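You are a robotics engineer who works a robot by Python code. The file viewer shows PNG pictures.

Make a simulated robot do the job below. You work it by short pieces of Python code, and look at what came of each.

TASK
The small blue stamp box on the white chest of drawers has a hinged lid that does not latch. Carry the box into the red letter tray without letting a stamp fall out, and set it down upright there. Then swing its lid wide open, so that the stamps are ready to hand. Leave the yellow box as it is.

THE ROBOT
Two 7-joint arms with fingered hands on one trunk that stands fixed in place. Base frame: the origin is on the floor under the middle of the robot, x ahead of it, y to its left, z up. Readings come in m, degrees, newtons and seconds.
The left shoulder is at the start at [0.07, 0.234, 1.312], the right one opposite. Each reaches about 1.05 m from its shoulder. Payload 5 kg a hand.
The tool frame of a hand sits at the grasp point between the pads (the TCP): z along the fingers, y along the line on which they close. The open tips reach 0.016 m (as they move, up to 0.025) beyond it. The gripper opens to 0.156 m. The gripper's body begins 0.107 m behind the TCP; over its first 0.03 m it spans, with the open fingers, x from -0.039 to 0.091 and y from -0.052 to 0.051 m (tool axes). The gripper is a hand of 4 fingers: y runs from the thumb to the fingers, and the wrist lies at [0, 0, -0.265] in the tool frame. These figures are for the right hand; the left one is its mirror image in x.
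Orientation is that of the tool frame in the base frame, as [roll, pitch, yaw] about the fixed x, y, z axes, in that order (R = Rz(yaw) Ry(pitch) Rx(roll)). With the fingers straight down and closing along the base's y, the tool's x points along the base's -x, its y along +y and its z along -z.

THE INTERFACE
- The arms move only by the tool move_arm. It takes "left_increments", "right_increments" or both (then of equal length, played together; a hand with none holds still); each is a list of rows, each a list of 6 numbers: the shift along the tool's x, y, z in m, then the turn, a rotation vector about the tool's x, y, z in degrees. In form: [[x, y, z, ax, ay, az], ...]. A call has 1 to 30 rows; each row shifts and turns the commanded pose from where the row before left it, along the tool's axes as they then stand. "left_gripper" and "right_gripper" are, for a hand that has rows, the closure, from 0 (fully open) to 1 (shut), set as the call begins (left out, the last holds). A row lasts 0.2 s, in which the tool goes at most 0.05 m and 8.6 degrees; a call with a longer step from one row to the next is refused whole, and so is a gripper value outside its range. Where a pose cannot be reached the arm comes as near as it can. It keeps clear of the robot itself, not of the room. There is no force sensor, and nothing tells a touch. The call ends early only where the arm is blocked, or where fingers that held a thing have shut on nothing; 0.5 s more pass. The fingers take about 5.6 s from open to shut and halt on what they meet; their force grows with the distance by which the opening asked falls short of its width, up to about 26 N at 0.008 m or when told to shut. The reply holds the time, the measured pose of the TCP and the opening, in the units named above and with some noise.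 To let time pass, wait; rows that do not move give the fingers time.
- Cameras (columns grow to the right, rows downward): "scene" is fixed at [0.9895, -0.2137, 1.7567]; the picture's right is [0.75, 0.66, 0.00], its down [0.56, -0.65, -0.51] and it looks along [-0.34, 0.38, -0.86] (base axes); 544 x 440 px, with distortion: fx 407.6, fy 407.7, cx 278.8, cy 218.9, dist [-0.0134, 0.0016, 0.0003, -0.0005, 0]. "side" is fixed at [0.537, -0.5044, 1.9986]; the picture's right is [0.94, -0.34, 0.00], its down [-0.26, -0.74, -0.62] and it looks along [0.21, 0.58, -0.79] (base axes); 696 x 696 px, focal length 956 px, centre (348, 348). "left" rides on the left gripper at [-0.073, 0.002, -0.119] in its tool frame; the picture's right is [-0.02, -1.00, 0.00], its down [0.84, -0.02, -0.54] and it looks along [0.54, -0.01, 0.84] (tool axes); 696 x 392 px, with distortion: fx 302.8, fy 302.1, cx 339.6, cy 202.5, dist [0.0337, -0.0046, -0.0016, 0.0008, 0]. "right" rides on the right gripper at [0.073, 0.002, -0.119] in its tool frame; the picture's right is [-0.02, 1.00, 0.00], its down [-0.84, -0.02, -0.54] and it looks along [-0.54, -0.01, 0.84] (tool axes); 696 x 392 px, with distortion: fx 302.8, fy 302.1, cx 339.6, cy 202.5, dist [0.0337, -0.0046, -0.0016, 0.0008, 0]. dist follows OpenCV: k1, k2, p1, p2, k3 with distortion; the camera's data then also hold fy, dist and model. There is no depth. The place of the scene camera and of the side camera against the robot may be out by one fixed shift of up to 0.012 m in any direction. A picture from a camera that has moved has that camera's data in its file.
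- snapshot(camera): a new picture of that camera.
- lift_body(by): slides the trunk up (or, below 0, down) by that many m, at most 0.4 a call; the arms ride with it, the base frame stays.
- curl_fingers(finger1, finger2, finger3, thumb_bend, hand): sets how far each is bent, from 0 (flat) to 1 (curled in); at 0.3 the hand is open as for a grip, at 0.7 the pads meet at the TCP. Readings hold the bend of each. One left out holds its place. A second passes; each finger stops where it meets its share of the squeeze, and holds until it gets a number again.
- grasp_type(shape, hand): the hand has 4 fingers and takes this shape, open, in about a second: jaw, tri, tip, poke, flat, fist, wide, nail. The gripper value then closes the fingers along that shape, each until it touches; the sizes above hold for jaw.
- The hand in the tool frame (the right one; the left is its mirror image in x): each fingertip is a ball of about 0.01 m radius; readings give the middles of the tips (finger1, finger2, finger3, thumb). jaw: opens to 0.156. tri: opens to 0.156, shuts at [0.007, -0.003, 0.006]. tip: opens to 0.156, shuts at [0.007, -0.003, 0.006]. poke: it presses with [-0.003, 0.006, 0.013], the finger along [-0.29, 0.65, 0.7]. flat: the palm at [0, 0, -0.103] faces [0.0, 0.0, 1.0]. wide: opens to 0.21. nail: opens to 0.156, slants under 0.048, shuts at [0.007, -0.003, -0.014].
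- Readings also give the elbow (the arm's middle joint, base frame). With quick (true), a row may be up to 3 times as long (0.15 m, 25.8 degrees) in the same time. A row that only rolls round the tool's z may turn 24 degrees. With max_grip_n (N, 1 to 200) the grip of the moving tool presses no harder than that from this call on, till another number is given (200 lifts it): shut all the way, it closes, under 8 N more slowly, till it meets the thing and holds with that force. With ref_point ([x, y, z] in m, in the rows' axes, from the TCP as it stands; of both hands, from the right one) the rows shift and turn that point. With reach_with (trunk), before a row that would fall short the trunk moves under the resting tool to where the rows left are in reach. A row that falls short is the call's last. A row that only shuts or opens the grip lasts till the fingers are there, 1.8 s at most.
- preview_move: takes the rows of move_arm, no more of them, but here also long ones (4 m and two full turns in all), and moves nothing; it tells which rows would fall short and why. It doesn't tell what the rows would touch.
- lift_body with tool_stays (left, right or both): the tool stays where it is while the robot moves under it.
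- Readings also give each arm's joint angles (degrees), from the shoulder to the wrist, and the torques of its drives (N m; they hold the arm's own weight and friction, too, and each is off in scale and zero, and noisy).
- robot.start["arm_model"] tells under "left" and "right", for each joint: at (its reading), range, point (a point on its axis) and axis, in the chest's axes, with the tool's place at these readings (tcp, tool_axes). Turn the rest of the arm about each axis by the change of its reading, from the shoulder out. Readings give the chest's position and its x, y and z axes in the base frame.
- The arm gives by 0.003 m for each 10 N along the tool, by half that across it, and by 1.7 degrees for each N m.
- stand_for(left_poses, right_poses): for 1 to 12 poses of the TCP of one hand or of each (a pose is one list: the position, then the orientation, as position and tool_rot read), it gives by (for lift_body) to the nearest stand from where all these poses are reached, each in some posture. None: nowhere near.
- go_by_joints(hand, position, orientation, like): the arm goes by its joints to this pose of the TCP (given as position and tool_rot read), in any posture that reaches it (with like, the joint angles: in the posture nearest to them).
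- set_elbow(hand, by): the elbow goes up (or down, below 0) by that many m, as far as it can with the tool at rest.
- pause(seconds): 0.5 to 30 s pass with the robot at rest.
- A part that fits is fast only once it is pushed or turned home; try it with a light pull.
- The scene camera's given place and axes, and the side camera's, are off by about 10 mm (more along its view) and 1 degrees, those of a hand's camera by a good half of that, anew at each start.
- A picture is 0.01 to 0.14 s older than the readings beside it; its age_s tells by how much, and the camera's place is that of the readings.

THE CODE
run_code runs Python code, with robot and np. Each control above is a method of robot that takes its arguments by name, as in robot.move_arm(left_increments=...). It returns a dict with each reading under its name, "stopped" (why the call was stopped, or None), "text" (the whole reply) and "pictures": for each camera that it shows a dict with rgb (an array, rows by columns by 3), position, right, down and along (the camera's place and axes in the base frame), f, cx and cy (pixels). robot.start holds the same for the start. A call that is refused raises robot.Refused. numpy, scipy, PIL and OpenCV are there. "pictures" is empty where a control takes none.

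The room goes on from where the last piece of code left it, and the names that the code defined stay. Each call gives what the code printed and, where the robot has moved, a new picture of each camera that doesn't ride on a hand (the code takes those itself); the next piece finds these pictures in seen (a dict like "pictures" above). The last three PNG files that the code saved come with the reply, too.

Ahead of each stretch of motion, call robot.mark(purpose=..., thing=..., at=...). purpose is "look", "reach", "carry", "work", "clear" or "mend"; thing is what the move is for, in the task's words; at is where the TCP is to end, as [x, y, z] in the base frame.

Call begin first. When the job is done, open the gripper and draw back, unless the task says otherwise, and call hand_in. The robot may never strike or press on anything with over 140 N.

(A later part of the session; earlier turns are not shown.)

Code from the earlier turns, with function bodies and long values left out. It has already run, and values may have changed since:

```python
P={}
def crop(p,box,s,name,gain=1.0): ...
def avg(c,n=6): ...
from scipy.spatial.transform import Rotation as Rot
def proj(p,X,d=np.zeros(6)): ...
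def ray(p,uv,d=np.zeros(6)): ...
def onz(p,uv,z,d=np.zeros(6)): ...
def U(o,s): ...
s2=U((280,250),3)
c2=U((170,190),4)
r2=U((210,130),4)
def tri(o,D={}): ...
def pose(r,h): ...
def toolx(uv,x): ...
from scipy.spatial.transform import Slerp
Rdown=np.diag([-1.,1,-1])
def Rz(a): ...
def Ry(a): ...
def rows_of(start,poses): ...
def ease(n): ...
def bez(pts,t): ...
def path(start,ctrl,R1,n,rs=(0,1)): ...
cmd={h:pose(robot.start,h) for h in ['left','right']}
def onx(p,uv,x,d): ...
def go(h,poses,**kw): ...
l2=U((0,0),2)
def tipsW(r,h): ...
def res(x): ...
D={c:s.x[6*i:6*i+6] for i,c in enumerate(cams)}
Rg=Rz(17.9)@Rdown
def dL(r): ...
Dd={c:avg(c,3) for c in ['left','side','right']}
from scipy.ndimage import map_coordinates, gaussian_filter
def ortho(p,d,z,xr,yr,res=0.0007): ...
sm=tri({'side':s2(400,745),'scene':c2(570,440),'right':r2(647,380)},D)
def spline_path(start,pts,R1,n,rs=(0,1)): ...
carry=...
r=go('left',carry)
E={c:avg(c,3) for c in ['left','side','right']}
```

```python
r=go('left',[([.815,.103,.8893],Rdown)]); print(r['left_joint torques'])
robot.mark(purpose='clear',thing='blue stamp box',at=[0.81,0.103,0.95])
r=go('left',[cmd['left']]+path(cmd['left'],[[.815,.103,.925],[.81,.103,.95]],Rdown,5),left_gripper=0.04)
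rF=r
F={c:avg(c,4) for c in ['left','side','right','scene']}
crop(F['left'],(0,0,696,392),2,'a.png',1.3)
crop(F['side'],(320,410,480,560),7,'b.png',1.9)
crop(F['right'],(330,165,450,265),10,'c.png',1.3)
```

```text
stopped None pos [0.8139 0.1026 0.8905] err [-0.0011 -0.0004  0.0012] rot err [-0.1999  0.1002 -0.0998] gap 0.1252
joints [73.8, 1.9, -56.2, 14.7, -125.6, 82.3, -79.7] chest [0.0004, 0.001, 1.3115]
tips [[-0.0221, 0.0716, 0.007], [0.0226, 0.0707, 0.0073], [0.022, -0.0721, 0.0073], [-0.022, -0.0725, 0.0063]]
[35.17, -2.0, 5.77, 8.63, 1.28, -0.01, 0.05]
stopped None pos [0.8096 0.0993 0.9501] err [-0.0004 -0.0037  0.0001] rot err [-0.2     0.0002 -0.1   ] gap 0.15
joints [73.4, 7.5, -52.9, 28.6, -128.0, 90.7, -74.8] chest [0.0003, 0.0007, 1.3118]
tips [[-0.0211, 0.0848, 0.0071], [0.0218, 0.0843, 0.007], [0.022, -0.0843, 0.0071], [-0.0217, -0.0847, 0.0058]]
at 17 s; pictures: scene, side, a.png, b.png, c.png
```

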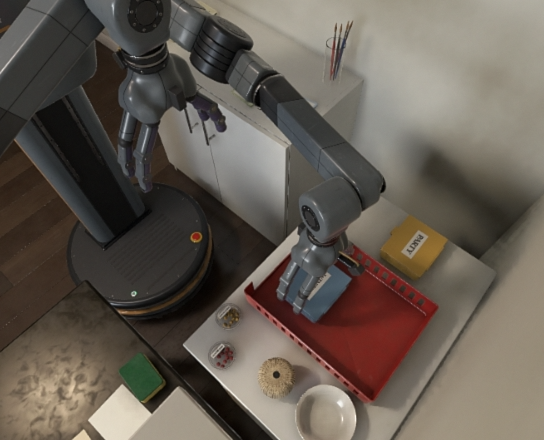

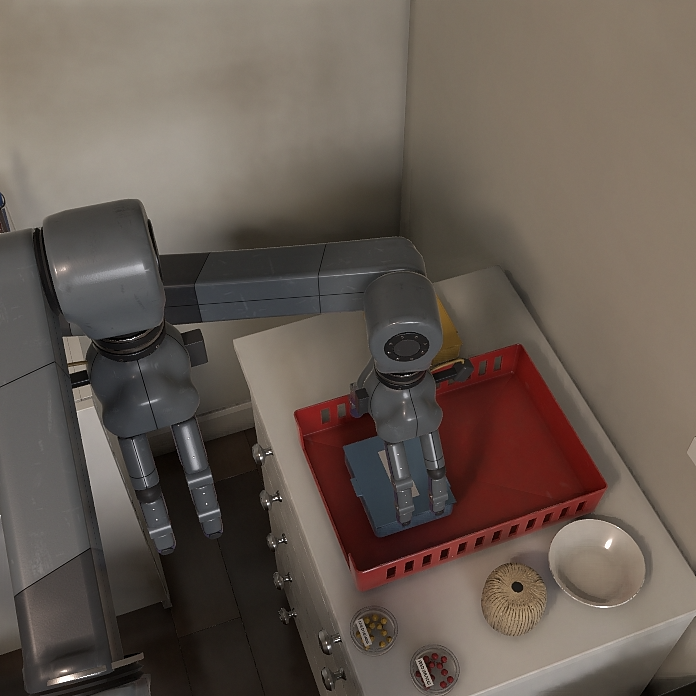

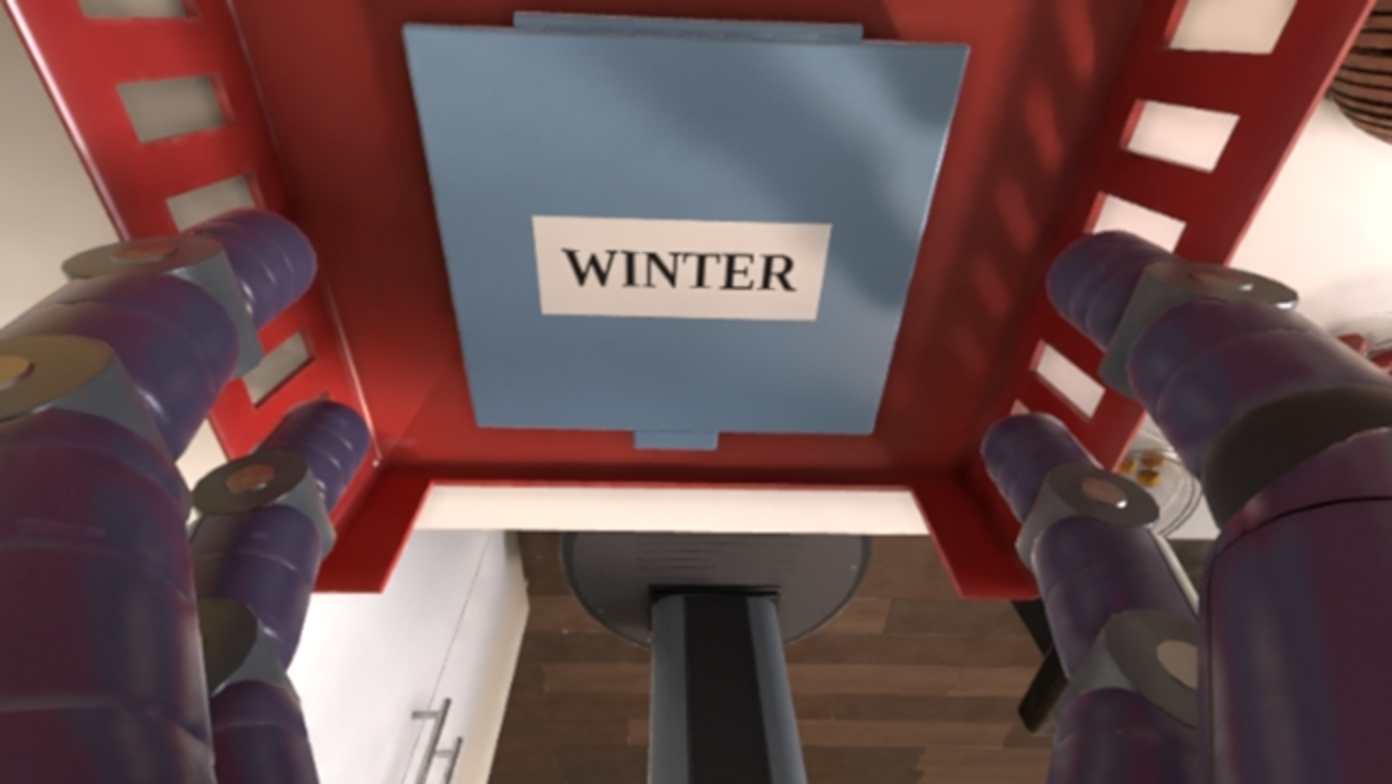

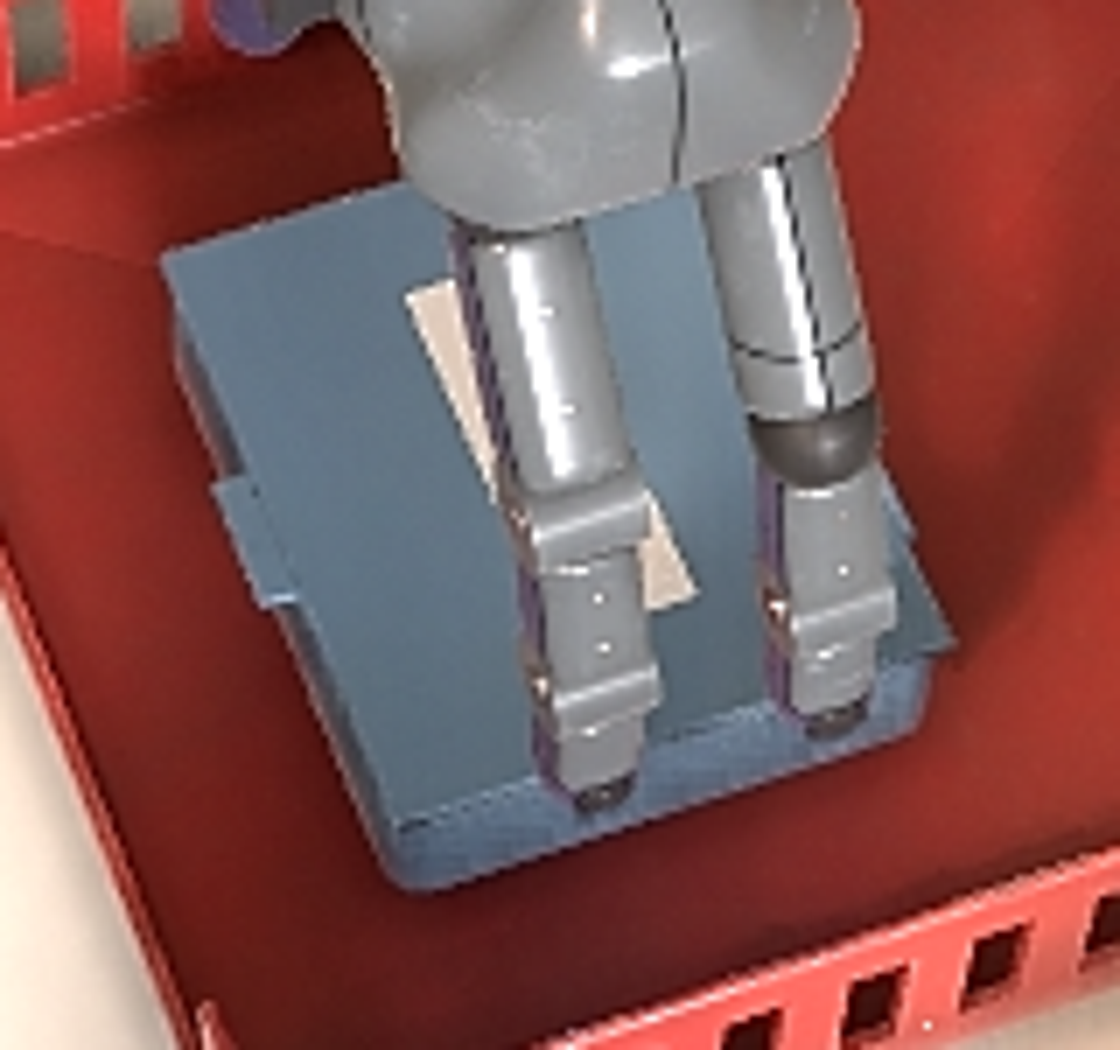

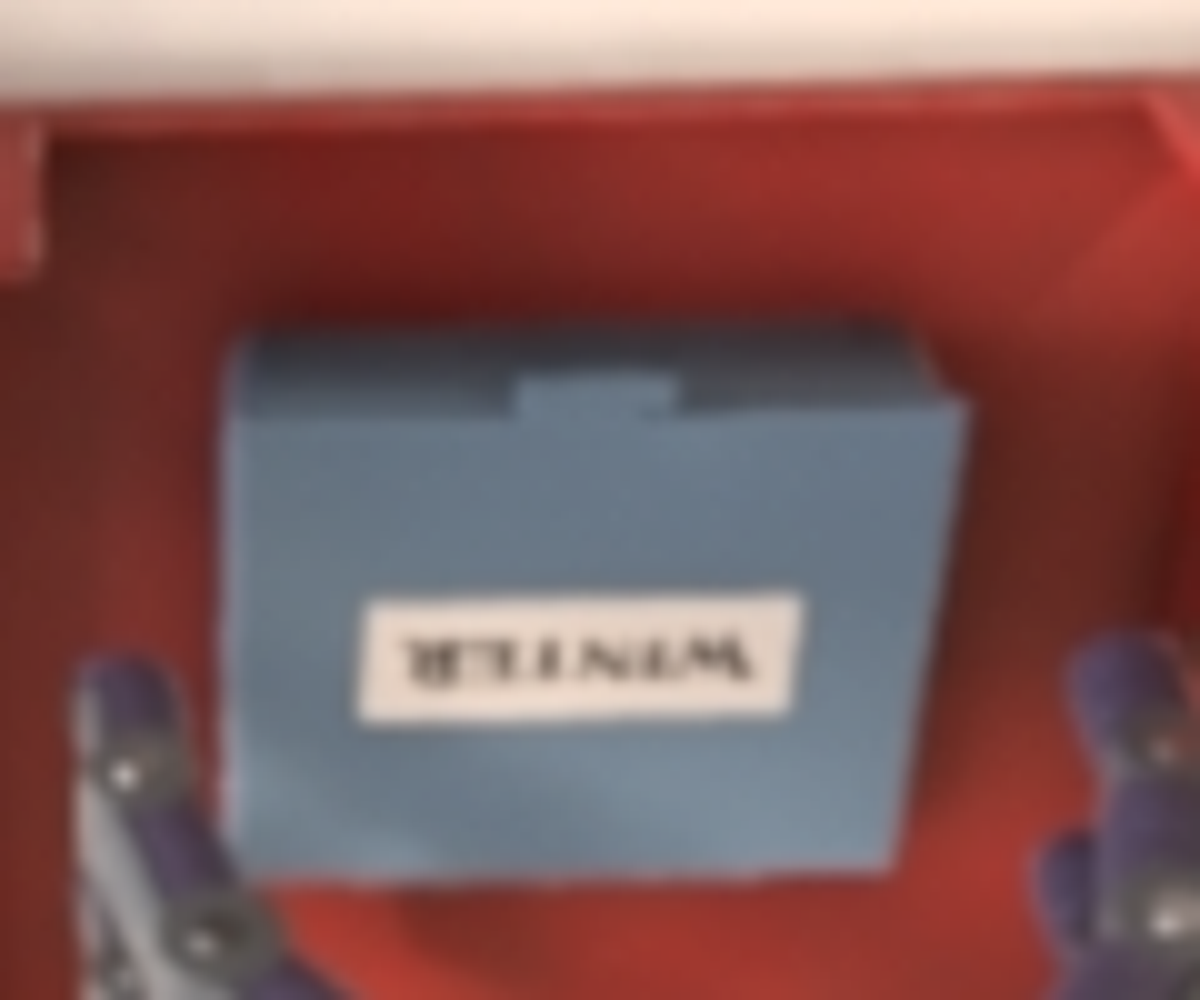

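```python
s4=U((320,410),7); r4=U((330,165),10)
P['leftF']=F['left']; D['leftF']=dL(rF)
o2={'FL':{'side':s4(160,258),'right':r4(972,400),'leftF':l2(476,427)},
'FR':{'side':s4(393,828),'right':r4(228,420),'leftF':l2(873,434)},
'BR':{'side':s4(959,642),'right':r4(228,882),'leftF':l2(970,46)},
'BL':{'right':r4(893,868),'leftF':l2(402,26)},
'tL':{'side':s4(211,487),'right':r4(680,376),'leftF':l2(635,448)},
'tR':{'side':s4(260,604),'right':r4(516,380),'leftF':l2(717,450)},
'lFL':{'side':s4(403,294),'right':r4(804,593),'leftF':l2(542,314)},
'lBR':{'side':s4(698,596),'right':r4(356,723),'leftF':l2(832,224)}}
Y={n:tri(o,D) for n,o in o2.items()}
for n in Y: print(n,Y[n],[np.round(proj(P[c],Y[n],D[c])[0]-uv,1).tolist() for c,uv in o2[n].items()])
print('lip',onx(P['leftF'],l2(670,486),0.712,D['leftF']))
def Ro(th): return Ry(-th)@Rz(90)@Rdown
tip=np.array([0.022,0.0325,0.007])
def at_ball(b,th): return (np.array(b)-Ro(th)@tip,Ro(th))
pre=at_ball([0.732,0.102,0.915],38)
print(pre[0])
reach=path(cmd['left'],[[.80,.105,.985],[.755,.124,.985],pre[0]],pre[1],21,rs=(0,.95))
for i,(p,R) in enumerate(reach):
    g=max(0.0325,0.085-0.078/5.6*0.2*(i+1)*0.8)
    T=np.array([p+R@[sx*.022,sy*g,.007] for sx in(-1,1) for sy in (-1,1)]); print(i,T[T[:,2].argmin()],np.linalg.norm(rows_of(cmd['left'],reach)[i][3:]).round(1))
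H=np.array([0.872,0.102,0.901])
def lidpt(phi,rho,off):
    f=np.radians(phi); return H+rho*np.array([-np.cos(f),0,np.sin(f)])+off*np.array([np.sin(f),0,np.cos(f)])
L=reach+[at_ball([.75,.102,.884],38)]+[at_ball(lidpt(f,.10,-.011),th) for f,th in [(20,38),(45,34),(70,28),(90,22),(110,18),(125,18),(135,20)]]
print(robot.preview_move(left_increments=rows_of(cmd['left'],L))['text'])
```

```text
FL [0.7593 0.167  0.8986] [[-0.0, 0.2], [-0.7, -0.0], [-2.1, 0.2]]
FR [0.759  0.0361 0.9001] [[1.2, 0.5], [-0.4, 0.0], [-2.9, 1.8]]
BR [0.8693 0.0357 0.9009] [[0.3, 0.1], [-0.3, 0.2], [-2.3, 1.5]]
BL [0.8709 0.1659 0.8977] [[-0.8, -0.2], [-3.6, -0.3]]
tL [0.7518 0.115  0.8997] [[0.6, 0.3], [-0.7, -0.1], [-2.6, 1.0]]
tR [0.7517 0.0871 0.9004] [[0.9, 0.8], [-0.2, 0.1], [-2.3, 1.4]]
lFL [0.8005 0.1415 0.8999] [[0.6, 0.5], [-0.6, -0.1], [-3.3, 1.1]]
lBR [0.8285 0.0605 0.9014] [[0.9, 0.3], [-0.1, 0.1], [-2.1, 2.1]]
lip [0.712  0.1011 0.8715]
[0.7533 0.124  0.9405]
0 [0.7871 0.1856 0.9433] 0.6
1 [0.7846 0.1828 0.944 ] 1.7
2 [0.7804 0.1795 0.9452] 2.8
3 [0.7749 0.1758 0.9465] 3.8
4 [0.7681 0.1715 0.9478] 4.7
5 [0.7604 0.1666 0.9488] 5.5
6 [0.7522 0.1611 0.9493] 6.2
7 [0.7438 0.1551 0.9491] 6.8
8 [0.7358 0.1486 0.9479] 7.2
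9 [0.7287 0.1419 0.9459] 7.5
10 [0.7228 0.1351 0.943 ] 7.6
11 [0.7185 0.1285 0.9393] 7.5
12 [0.716  0.1223 0.935 ] 7.2
13 [0.7151 0.1166 0.9303] 6.8
14 [0.7157 0.1117 0.9255] 6.2
15 [0.7174 0.1076 0.9209] 5.5
16 [0.72   0.1043 0.9169] 4.7
17 [0.7228 0.1459 0.9137] 3.7
18 [0.7242 0.146  0.9116] 0.0
19 [0.7258 0.146  0.9109] 0.0
20 [0.7275 0.146  0.9115] 0.0
left hand would fall short: row 27, 28, 29 (row 27: the arm is stretched; short by 0.005 m and 1.0 degrees; no clear posture reaches the last pose from here; it does with the tool turned by [0.0, -30.0, 0.0] degrees about the base axes; with reach_with the robot looks for a place from which the rows are in reach)
left fingertips at the last pose, as now bent (base frame): [[0.885, 0.145, 0.962], [0.886, 0.101, 0.962], [1.044, 0.101, 1.02], [1.045, 0.145, 1.021]]
at 17 s; pictures: scene, side
```

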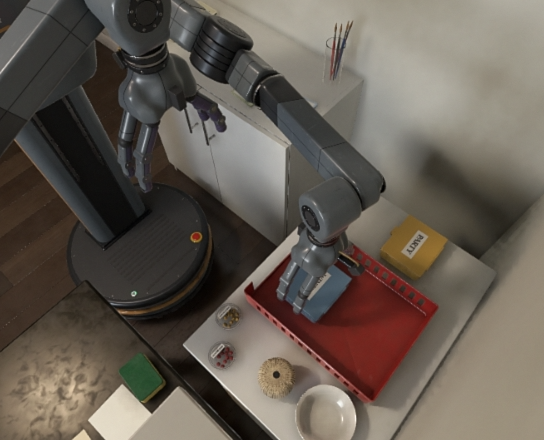

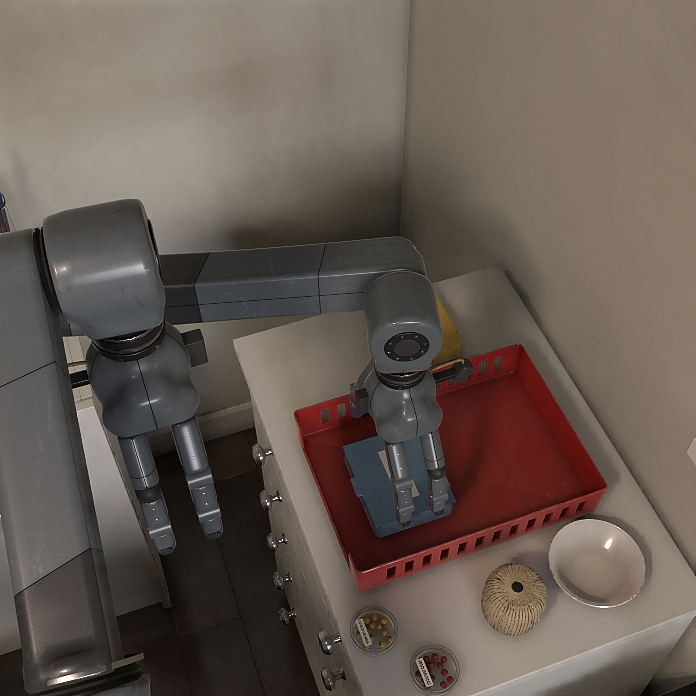

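```python
robot.mark(purpose='reach',thing='lid tab of the blue stamp box',at=[0.770,0.124,0.908])
pre=at_ball([0.732,0.102,0.908],38)
reach=path(cmd['left'],[[.81,.105,.985],[.765,.124,.985],pre[0]],pre[1],21,rs=(0,.97))
r=go('left',reach,left_gripper=0.71); rG=r; print(tipsW(r,'left'),r['left_bend'])
G={c:avg(c,3) for c in ['left','side','right','scene']}
crop(G['left'],(0,0,696,392),2,'a.png',1.4)
crop(G['side'],(260,360,480,560),5,'b.png',1.9)
crop(G['scene'],(220,220,380,350),7,'c.png',1.5)
```

```text
stopped None pos [0.7527 0.122  0.9344] err [-0.0006 -0.002   0.0009] rot err [-0.1001  0.0999  0.0999] gap 0.0456
joints [40.0, 34.6, -43.1, 94.7, -152.6, 73.0, 39.5] chest [0.0003, 0.0009, 1.3118]
tips [[-0.0217, 0.0329, 0.0061], [0.0219, 0.0327, 0.0061], [0.0211, -0.032, 0.0057], [-0.0217, -0.0324, 0.0057]]
[[0.7304 0.1436 0.9093]
 [0.7307 0.1    0.9095]
 [0.7815 0.101  0.9496]
 [0.7817 0.1438 0.9498]] [0.59, 0.59, 0.59, 0.58]
at 22 s; pictures: scene, side, a.png, b.png, c.png
```

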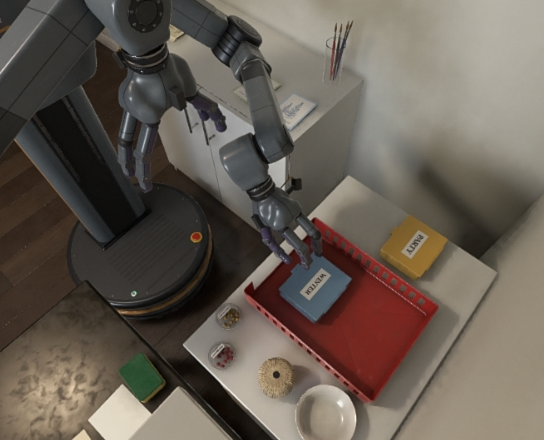

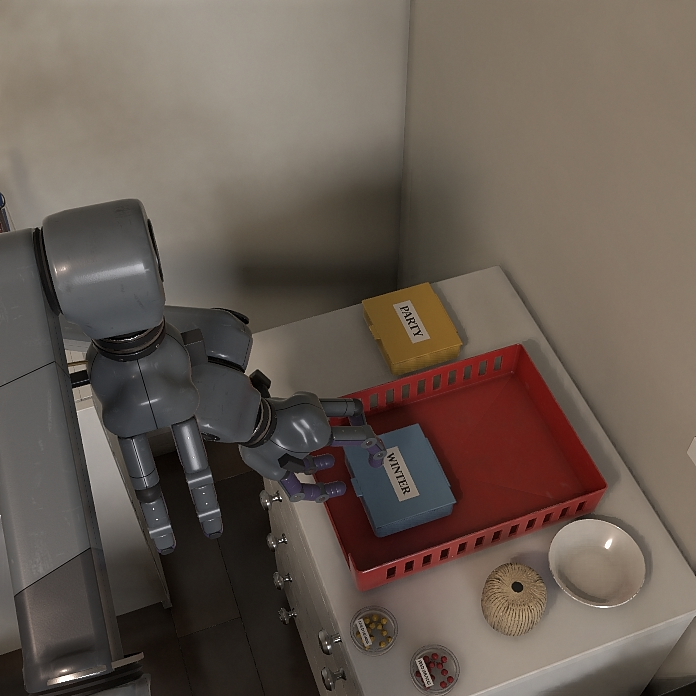

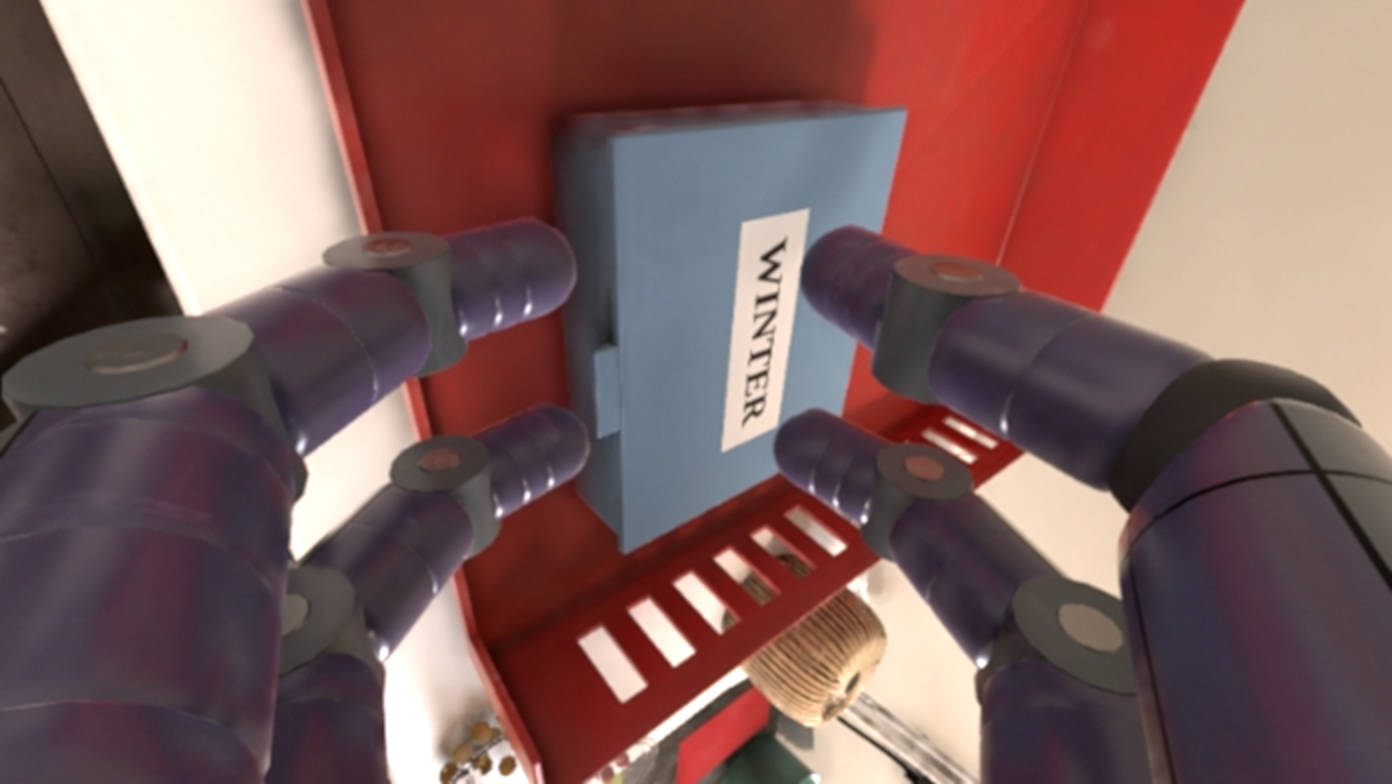

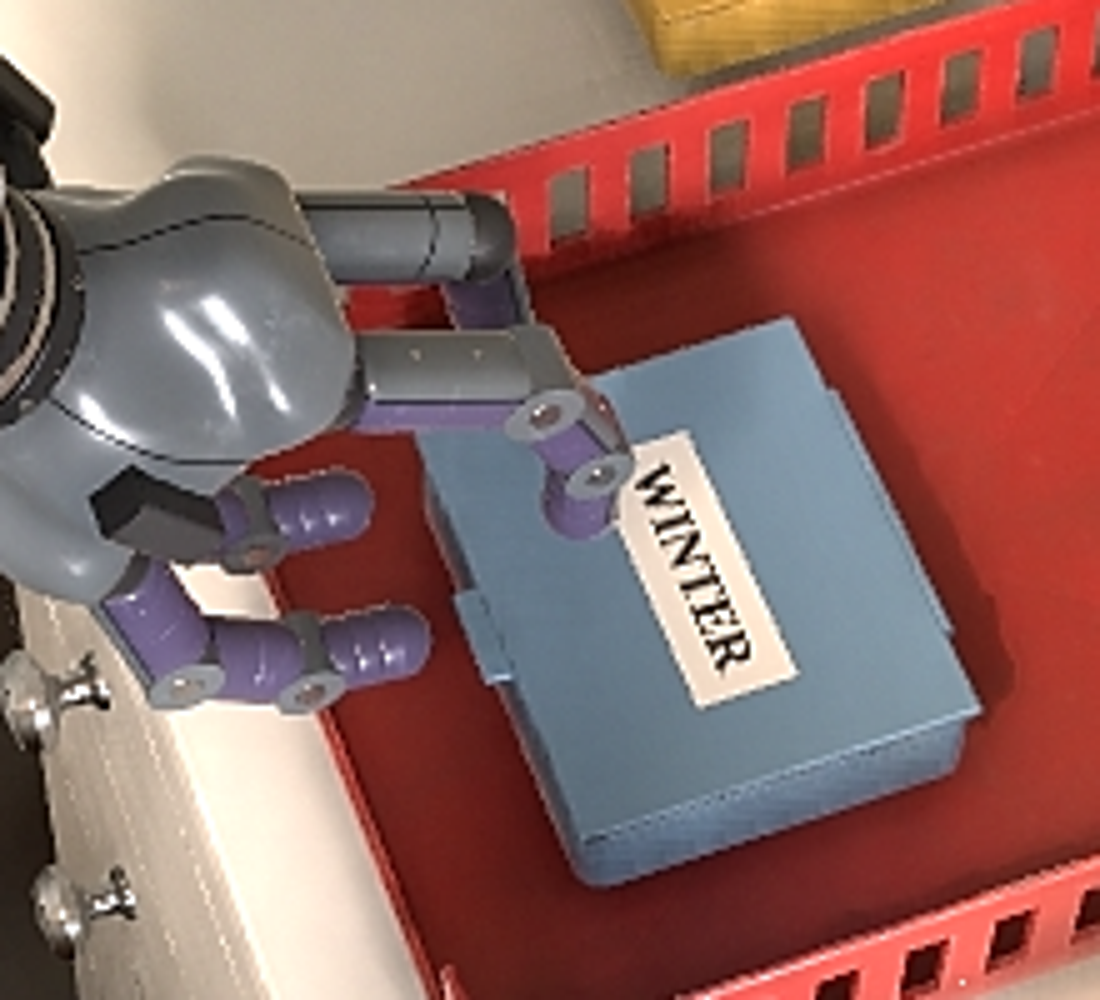

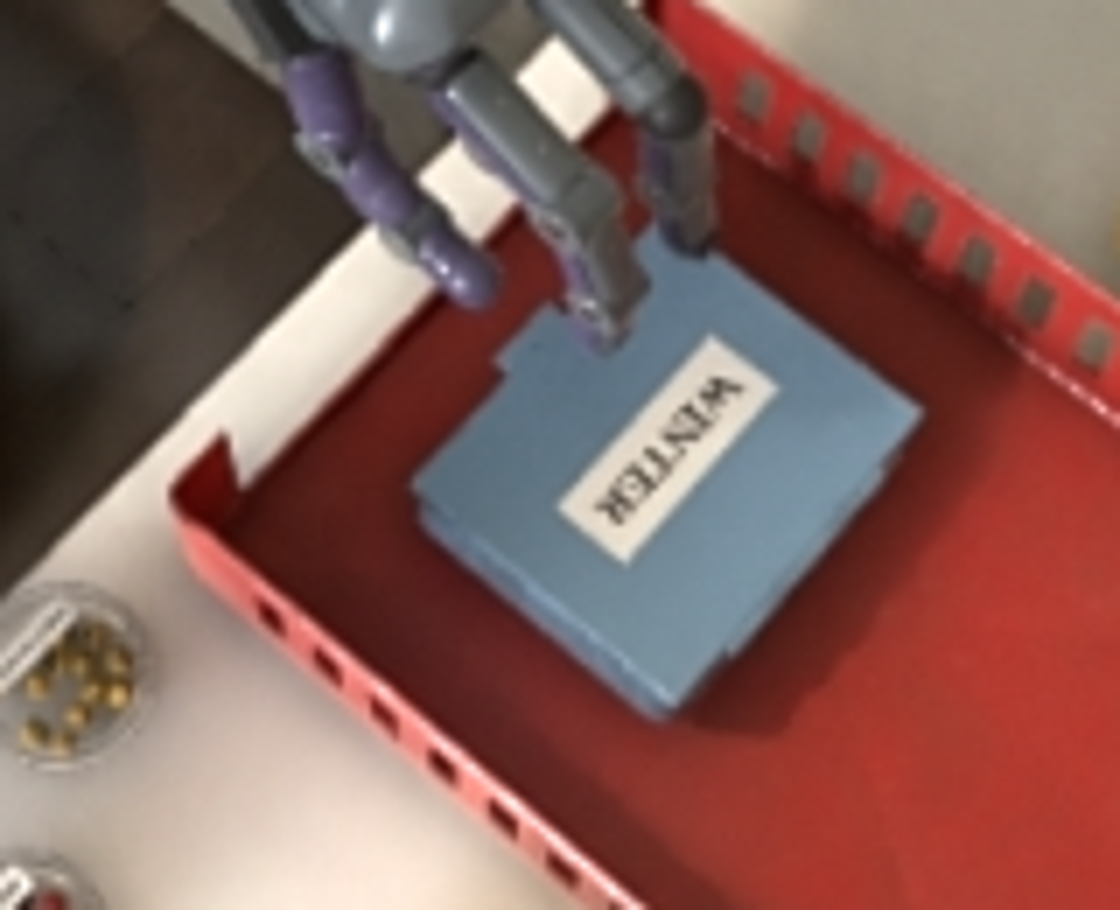

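```python
s5=U((260,360),5); c6=U((220,220),7)
P['leftG']=G['left']; D['leftG']=dL(rG)
o3={'tip2':{'side':s5(396,639),'scene':c6(472,281),'leftG':l2(551,443)},
'dip2':{'side':s5(313,692),'scene':c6(400,244)},
'pip2':{'side':s5(185,688),'scene':c6(320,152)},
'dip3':{'side':s5(604,475),'scene':c6(589,309)},
'pip3':{'side':s5(544,414),'scene':c6(552,226)},
'tL':{'side':s5(453,597),'scene':c6(545,307),'leftG':l2(594,351)},
'tR':{'side':s5(486,683),'scene':c6(494,357),'leftG':l2(598,439)},
'FR':{'side':s5(582,840),'scene':c6(410,484),'leftG':l2(625,556)},
'BL':{'side':s5(791,316),'scene':c6(927,411),'leftG':l2(908,108)},
'BR':{'side':s5(984,710),'scene':c6(675,707)},
'lBL':{'side':s5(688,432),'scene':c6(780,387),'leftG':l2(809,208)},
'lFR':{'side':s5(699,708),'scene':c6(556,509),'leftG':l2(721,452)}}
Z={n:tri(o,D) for n,o in o3.items()}
for n in Z: print(n,Z[n],tri({c:o3[n][c] for c in ['side','scene']},D),[np.round(proj(P[c],Z[n],D[c])[0]-uv,1).tolist() for c,uv in o3[n].items()])
pG,RG=pose(rG,'left')
for n in ['tip2','dip2','pip2','dip3','pip3']: print(n,RG.T@(Z[n]-pG))
for x in [.711,.713,.715]:
    print('lip',onx(P['leftG'],l2(350,170),x,D['leftG']),onx(P['leftF'],l2(670,486),x,D['leftF']))
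```

```text
tip2 [0.7307 0.1008 0.9133] [0.7309 0.0998 0.9155] [[-0.1, 0.6], [0.3, -0.2], [0.5, 0.3]]
dip2 [0.7053 0.0927 0.9175] [0.7053 0.0927 0.9175] [[-0.2, -0.3], [-0.1, 0.2]]
pip2 [0.6719 0.0914 0.9427] [0.6719 0.0914 0.9427] [[-0.2, -0.3], [-0.1, 0.2]]
dip3 [0.7834 0.0904 0.9815] [0.7834 0.0904 0.9815] [[-0.1, -0.1], [-0.0, 0.1]]
pip3 [0.7676 0.09   1.0181] [0.7676 0.09   1.0181] [[0.2, 0.2], [0.0, -0.2]]
tL [0.7511 0.114  0.9009] [0.7514 0.1134 0.9024] [[-0.1, 0.7], [0.1, -0.3], [1.0, -0.3]]
tR [0.7502 0.0876 0.9019] [0.7505 0.0878 0.9019] [[-0.3, -0.0], [-0.2, 0.1], [1.1, -0.8]]
FR [0.7578 0.0365 0.9017] [0.7582 0.0372 0.9005] [[0.0, 0.2], [-0.3, -0.2], [0.9, -0.9]]
BL [0.8683 0.1647 0.9007] [0.8689 0.1665 0.8998] [[0.0, 0.7], [-0.7, 0.3], [3.3, -3.9]]
BR [0.8681 0.0349 0.9028] [0.8681 0.0349 0.9028] [[-0.1, -0.1], [-0.0, 0.0]]
lBL [0.8274 0.1401 0.9014] [0.828  0.1408 0.9018] [[-0.4, 0.4], [-0.5, 0.3], [2.6, -2.5]]
lFR [0.7989 0.0609 0.9013] [0.7995 0.0606 0.903 ] [[-0.4, 0.7], [-0.1, -0.1], [1.6, -0.9]]
tip2 [0.0211 0.0304 0.0031]
dip2 [ 0.0292  0.0479 -0.0158]
pip2 [ 0.0305  0.0588 -0.0561]
dip3 [ 0.0317 -0.0531 -0.0182]
pip3 [ 0.0322 -0.0631 -0.0569]
lip [0.711  0.1566 0.8726] [0.711  0.1011 0.8704]
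lip [0.713  0.1545 0.8624] [0.713  0.1011 0.8727]
lip [0.715  0.1524 0.8522] [0.715  0.1011 0.875 ]
at 22 s; pictures: none, as the robot has not moved
```

```python
b=lambda x,z,th=38: at_ball([x,0.103,z],th)[0]
r=go('left',path(cmd['left'],[b(.739,.897),b(.738,.883),b(.749,.883)],Ro(38),6)); rH=r; print(tipsW(r,'left'))
def look(r):
    global G
    G={c:avg(c,3) for c in ['left','side','scene']}
    crop(G['left'],(0,0,696,392),2,'a.png',1.4)
    crop(G['side'],(280,330,540,570),4,'b.png',1.9)
    crop(G['scene'],(240,210,410,350),6,'c.png',1.5)
look(r)
```

```text
stopped None pos [0.7697 0.1235 0.9093] err [-0.0006 -0.0015  0.0008] rot err [-0.   0.3  0. ] gap 0.0456
joints [40.1, 32.7, -43.9, 89.7, -153.6, 69.5, 38.4] chest [0.0003, 0.0009, 1.3118]
tips [[-0.0217, 0.0329, 0.0061], [0.0219, 0.0327, 0.0061], [0.0211, -0.032, 0.0057], [-0.0217, -0.0324, 0.0057]]
[[0.7474 0.1452 0.8844]
 [0.7476 0.1016 0.8845]
 [0.7985 0.1024 0.9244]
 [0.7988 0.1452 0.9246]]
at 23 s; pictures: scene, side, a.png, b.png, c.png
```

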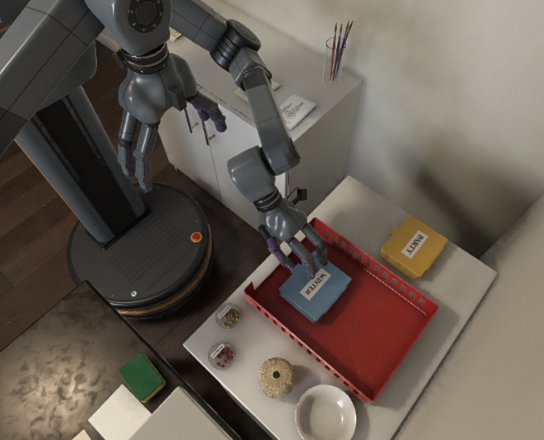

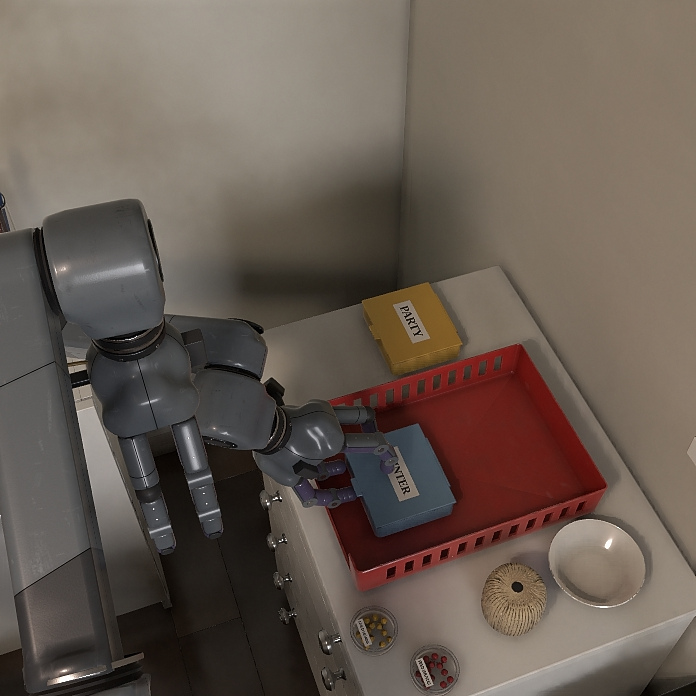

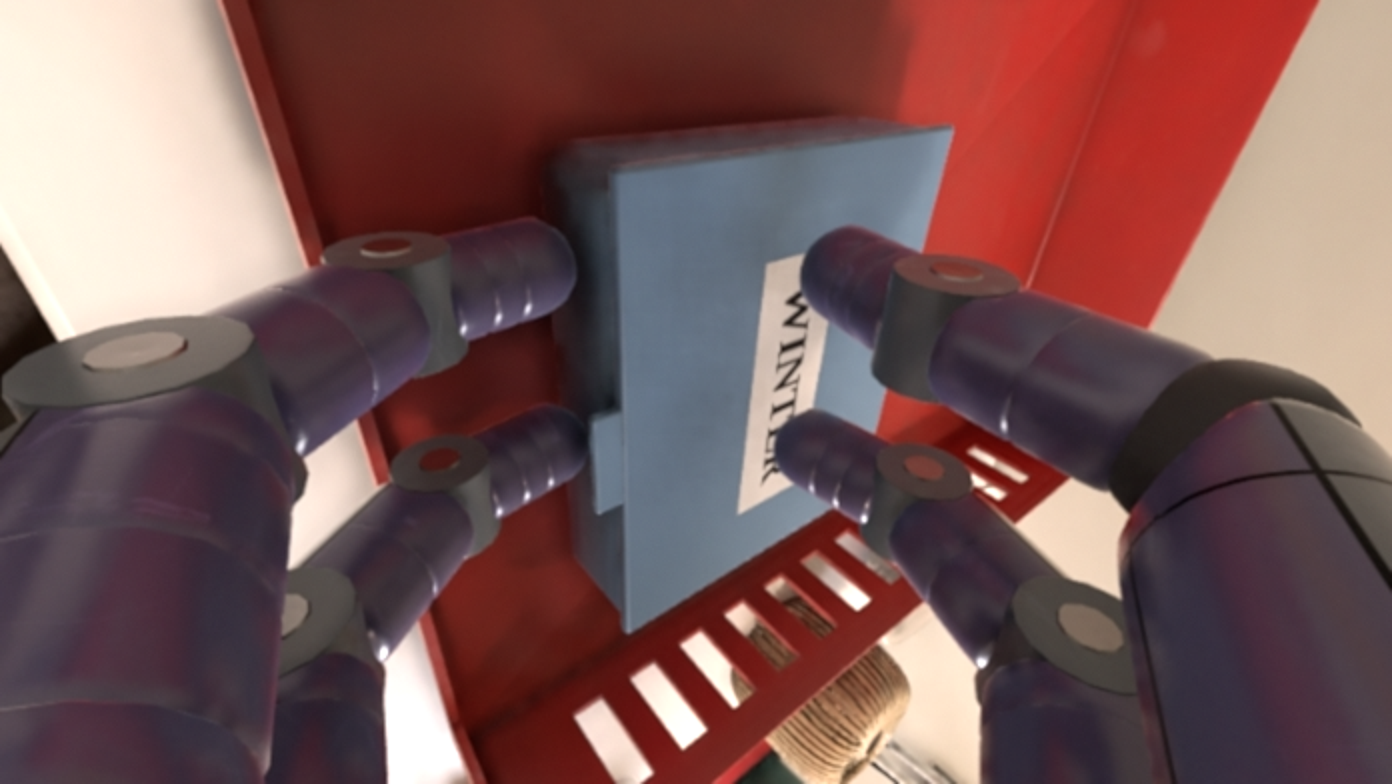

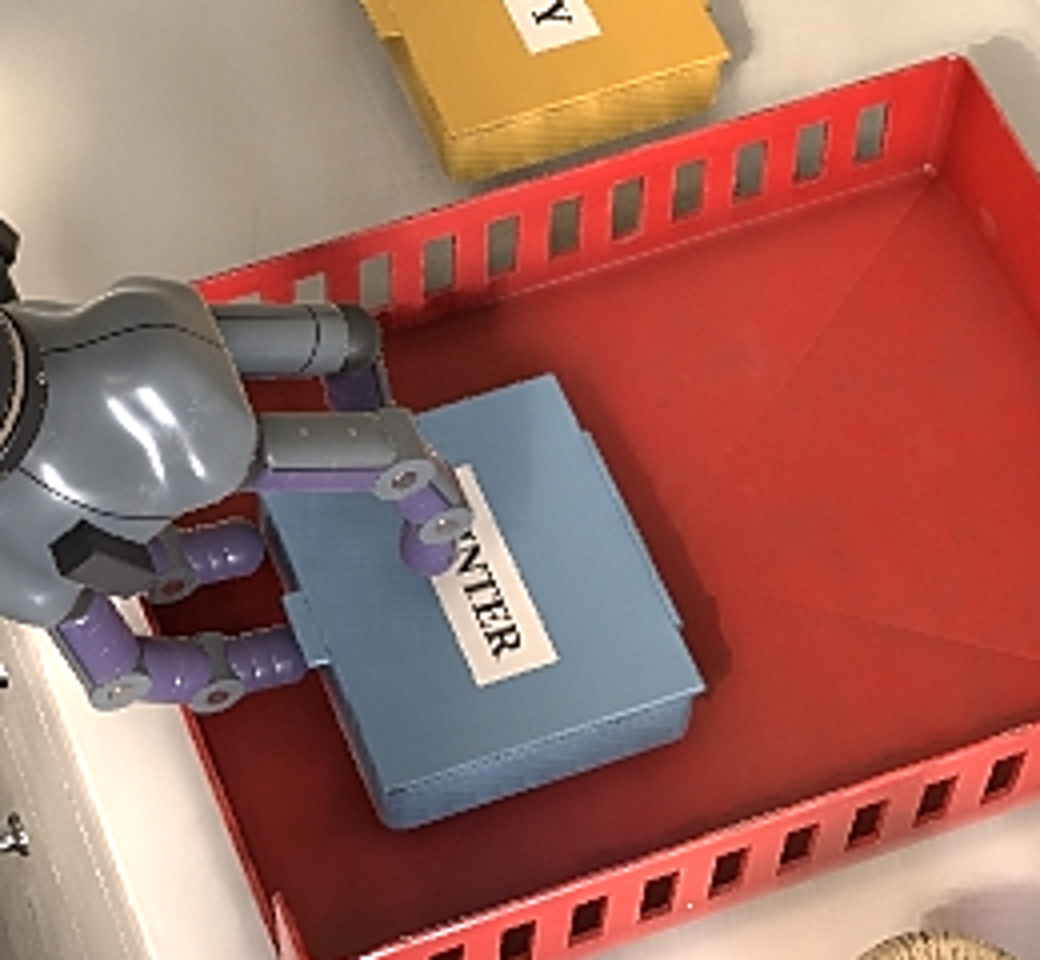

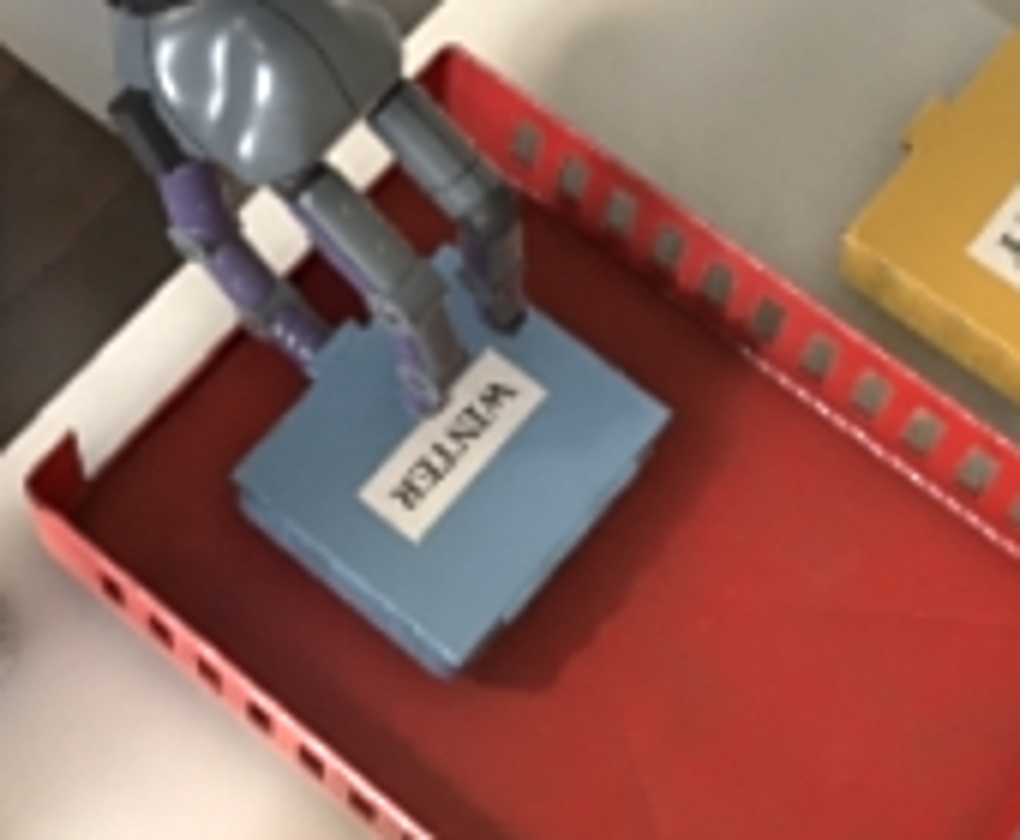

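```python
H=np.array([0.870,0.103,0.900])
robot.mark(purpose='work',thing='lid of the blue stamp box',at=[0.93,0.125,1.0])
r=go('left',spline_path(cmd['left'],[b(.7502,.892),b(.7505,.903),b(.753,.913),b(.766,.930),b(.783,.949)],Ro(38),11)); rI=r; print(tipsW(r,'left'))
look(r)
```

```text
stopped None pos [0.8041 0.1239 0.9737] err [-0.0002 -0.0011 -0.0008] rot err [-0.1     0.3    -0.0003] gap 0.0457
joints [46.9, 30.3, -42.2, 86.0, -150.4, 73.8, 34.5] chest [0.0003, 0.001, 1.3118]
tips [[-0.0217, 0.0329, 0.0061], [0.0219, 0.0327, 0.0061], [0.0211, -0.032, 0.0057], [-0.0217, -0.0324, 0.0057]]
[[0.7818 0.1456 0.9487]
 [0.782  0.102  0.9489]
 [0.8329 0.1028 0.9888]
 [0.8332 0.1456 0.989 ]]
at 26 s; pictures: scene, side, a.png, b.png, c.png
```

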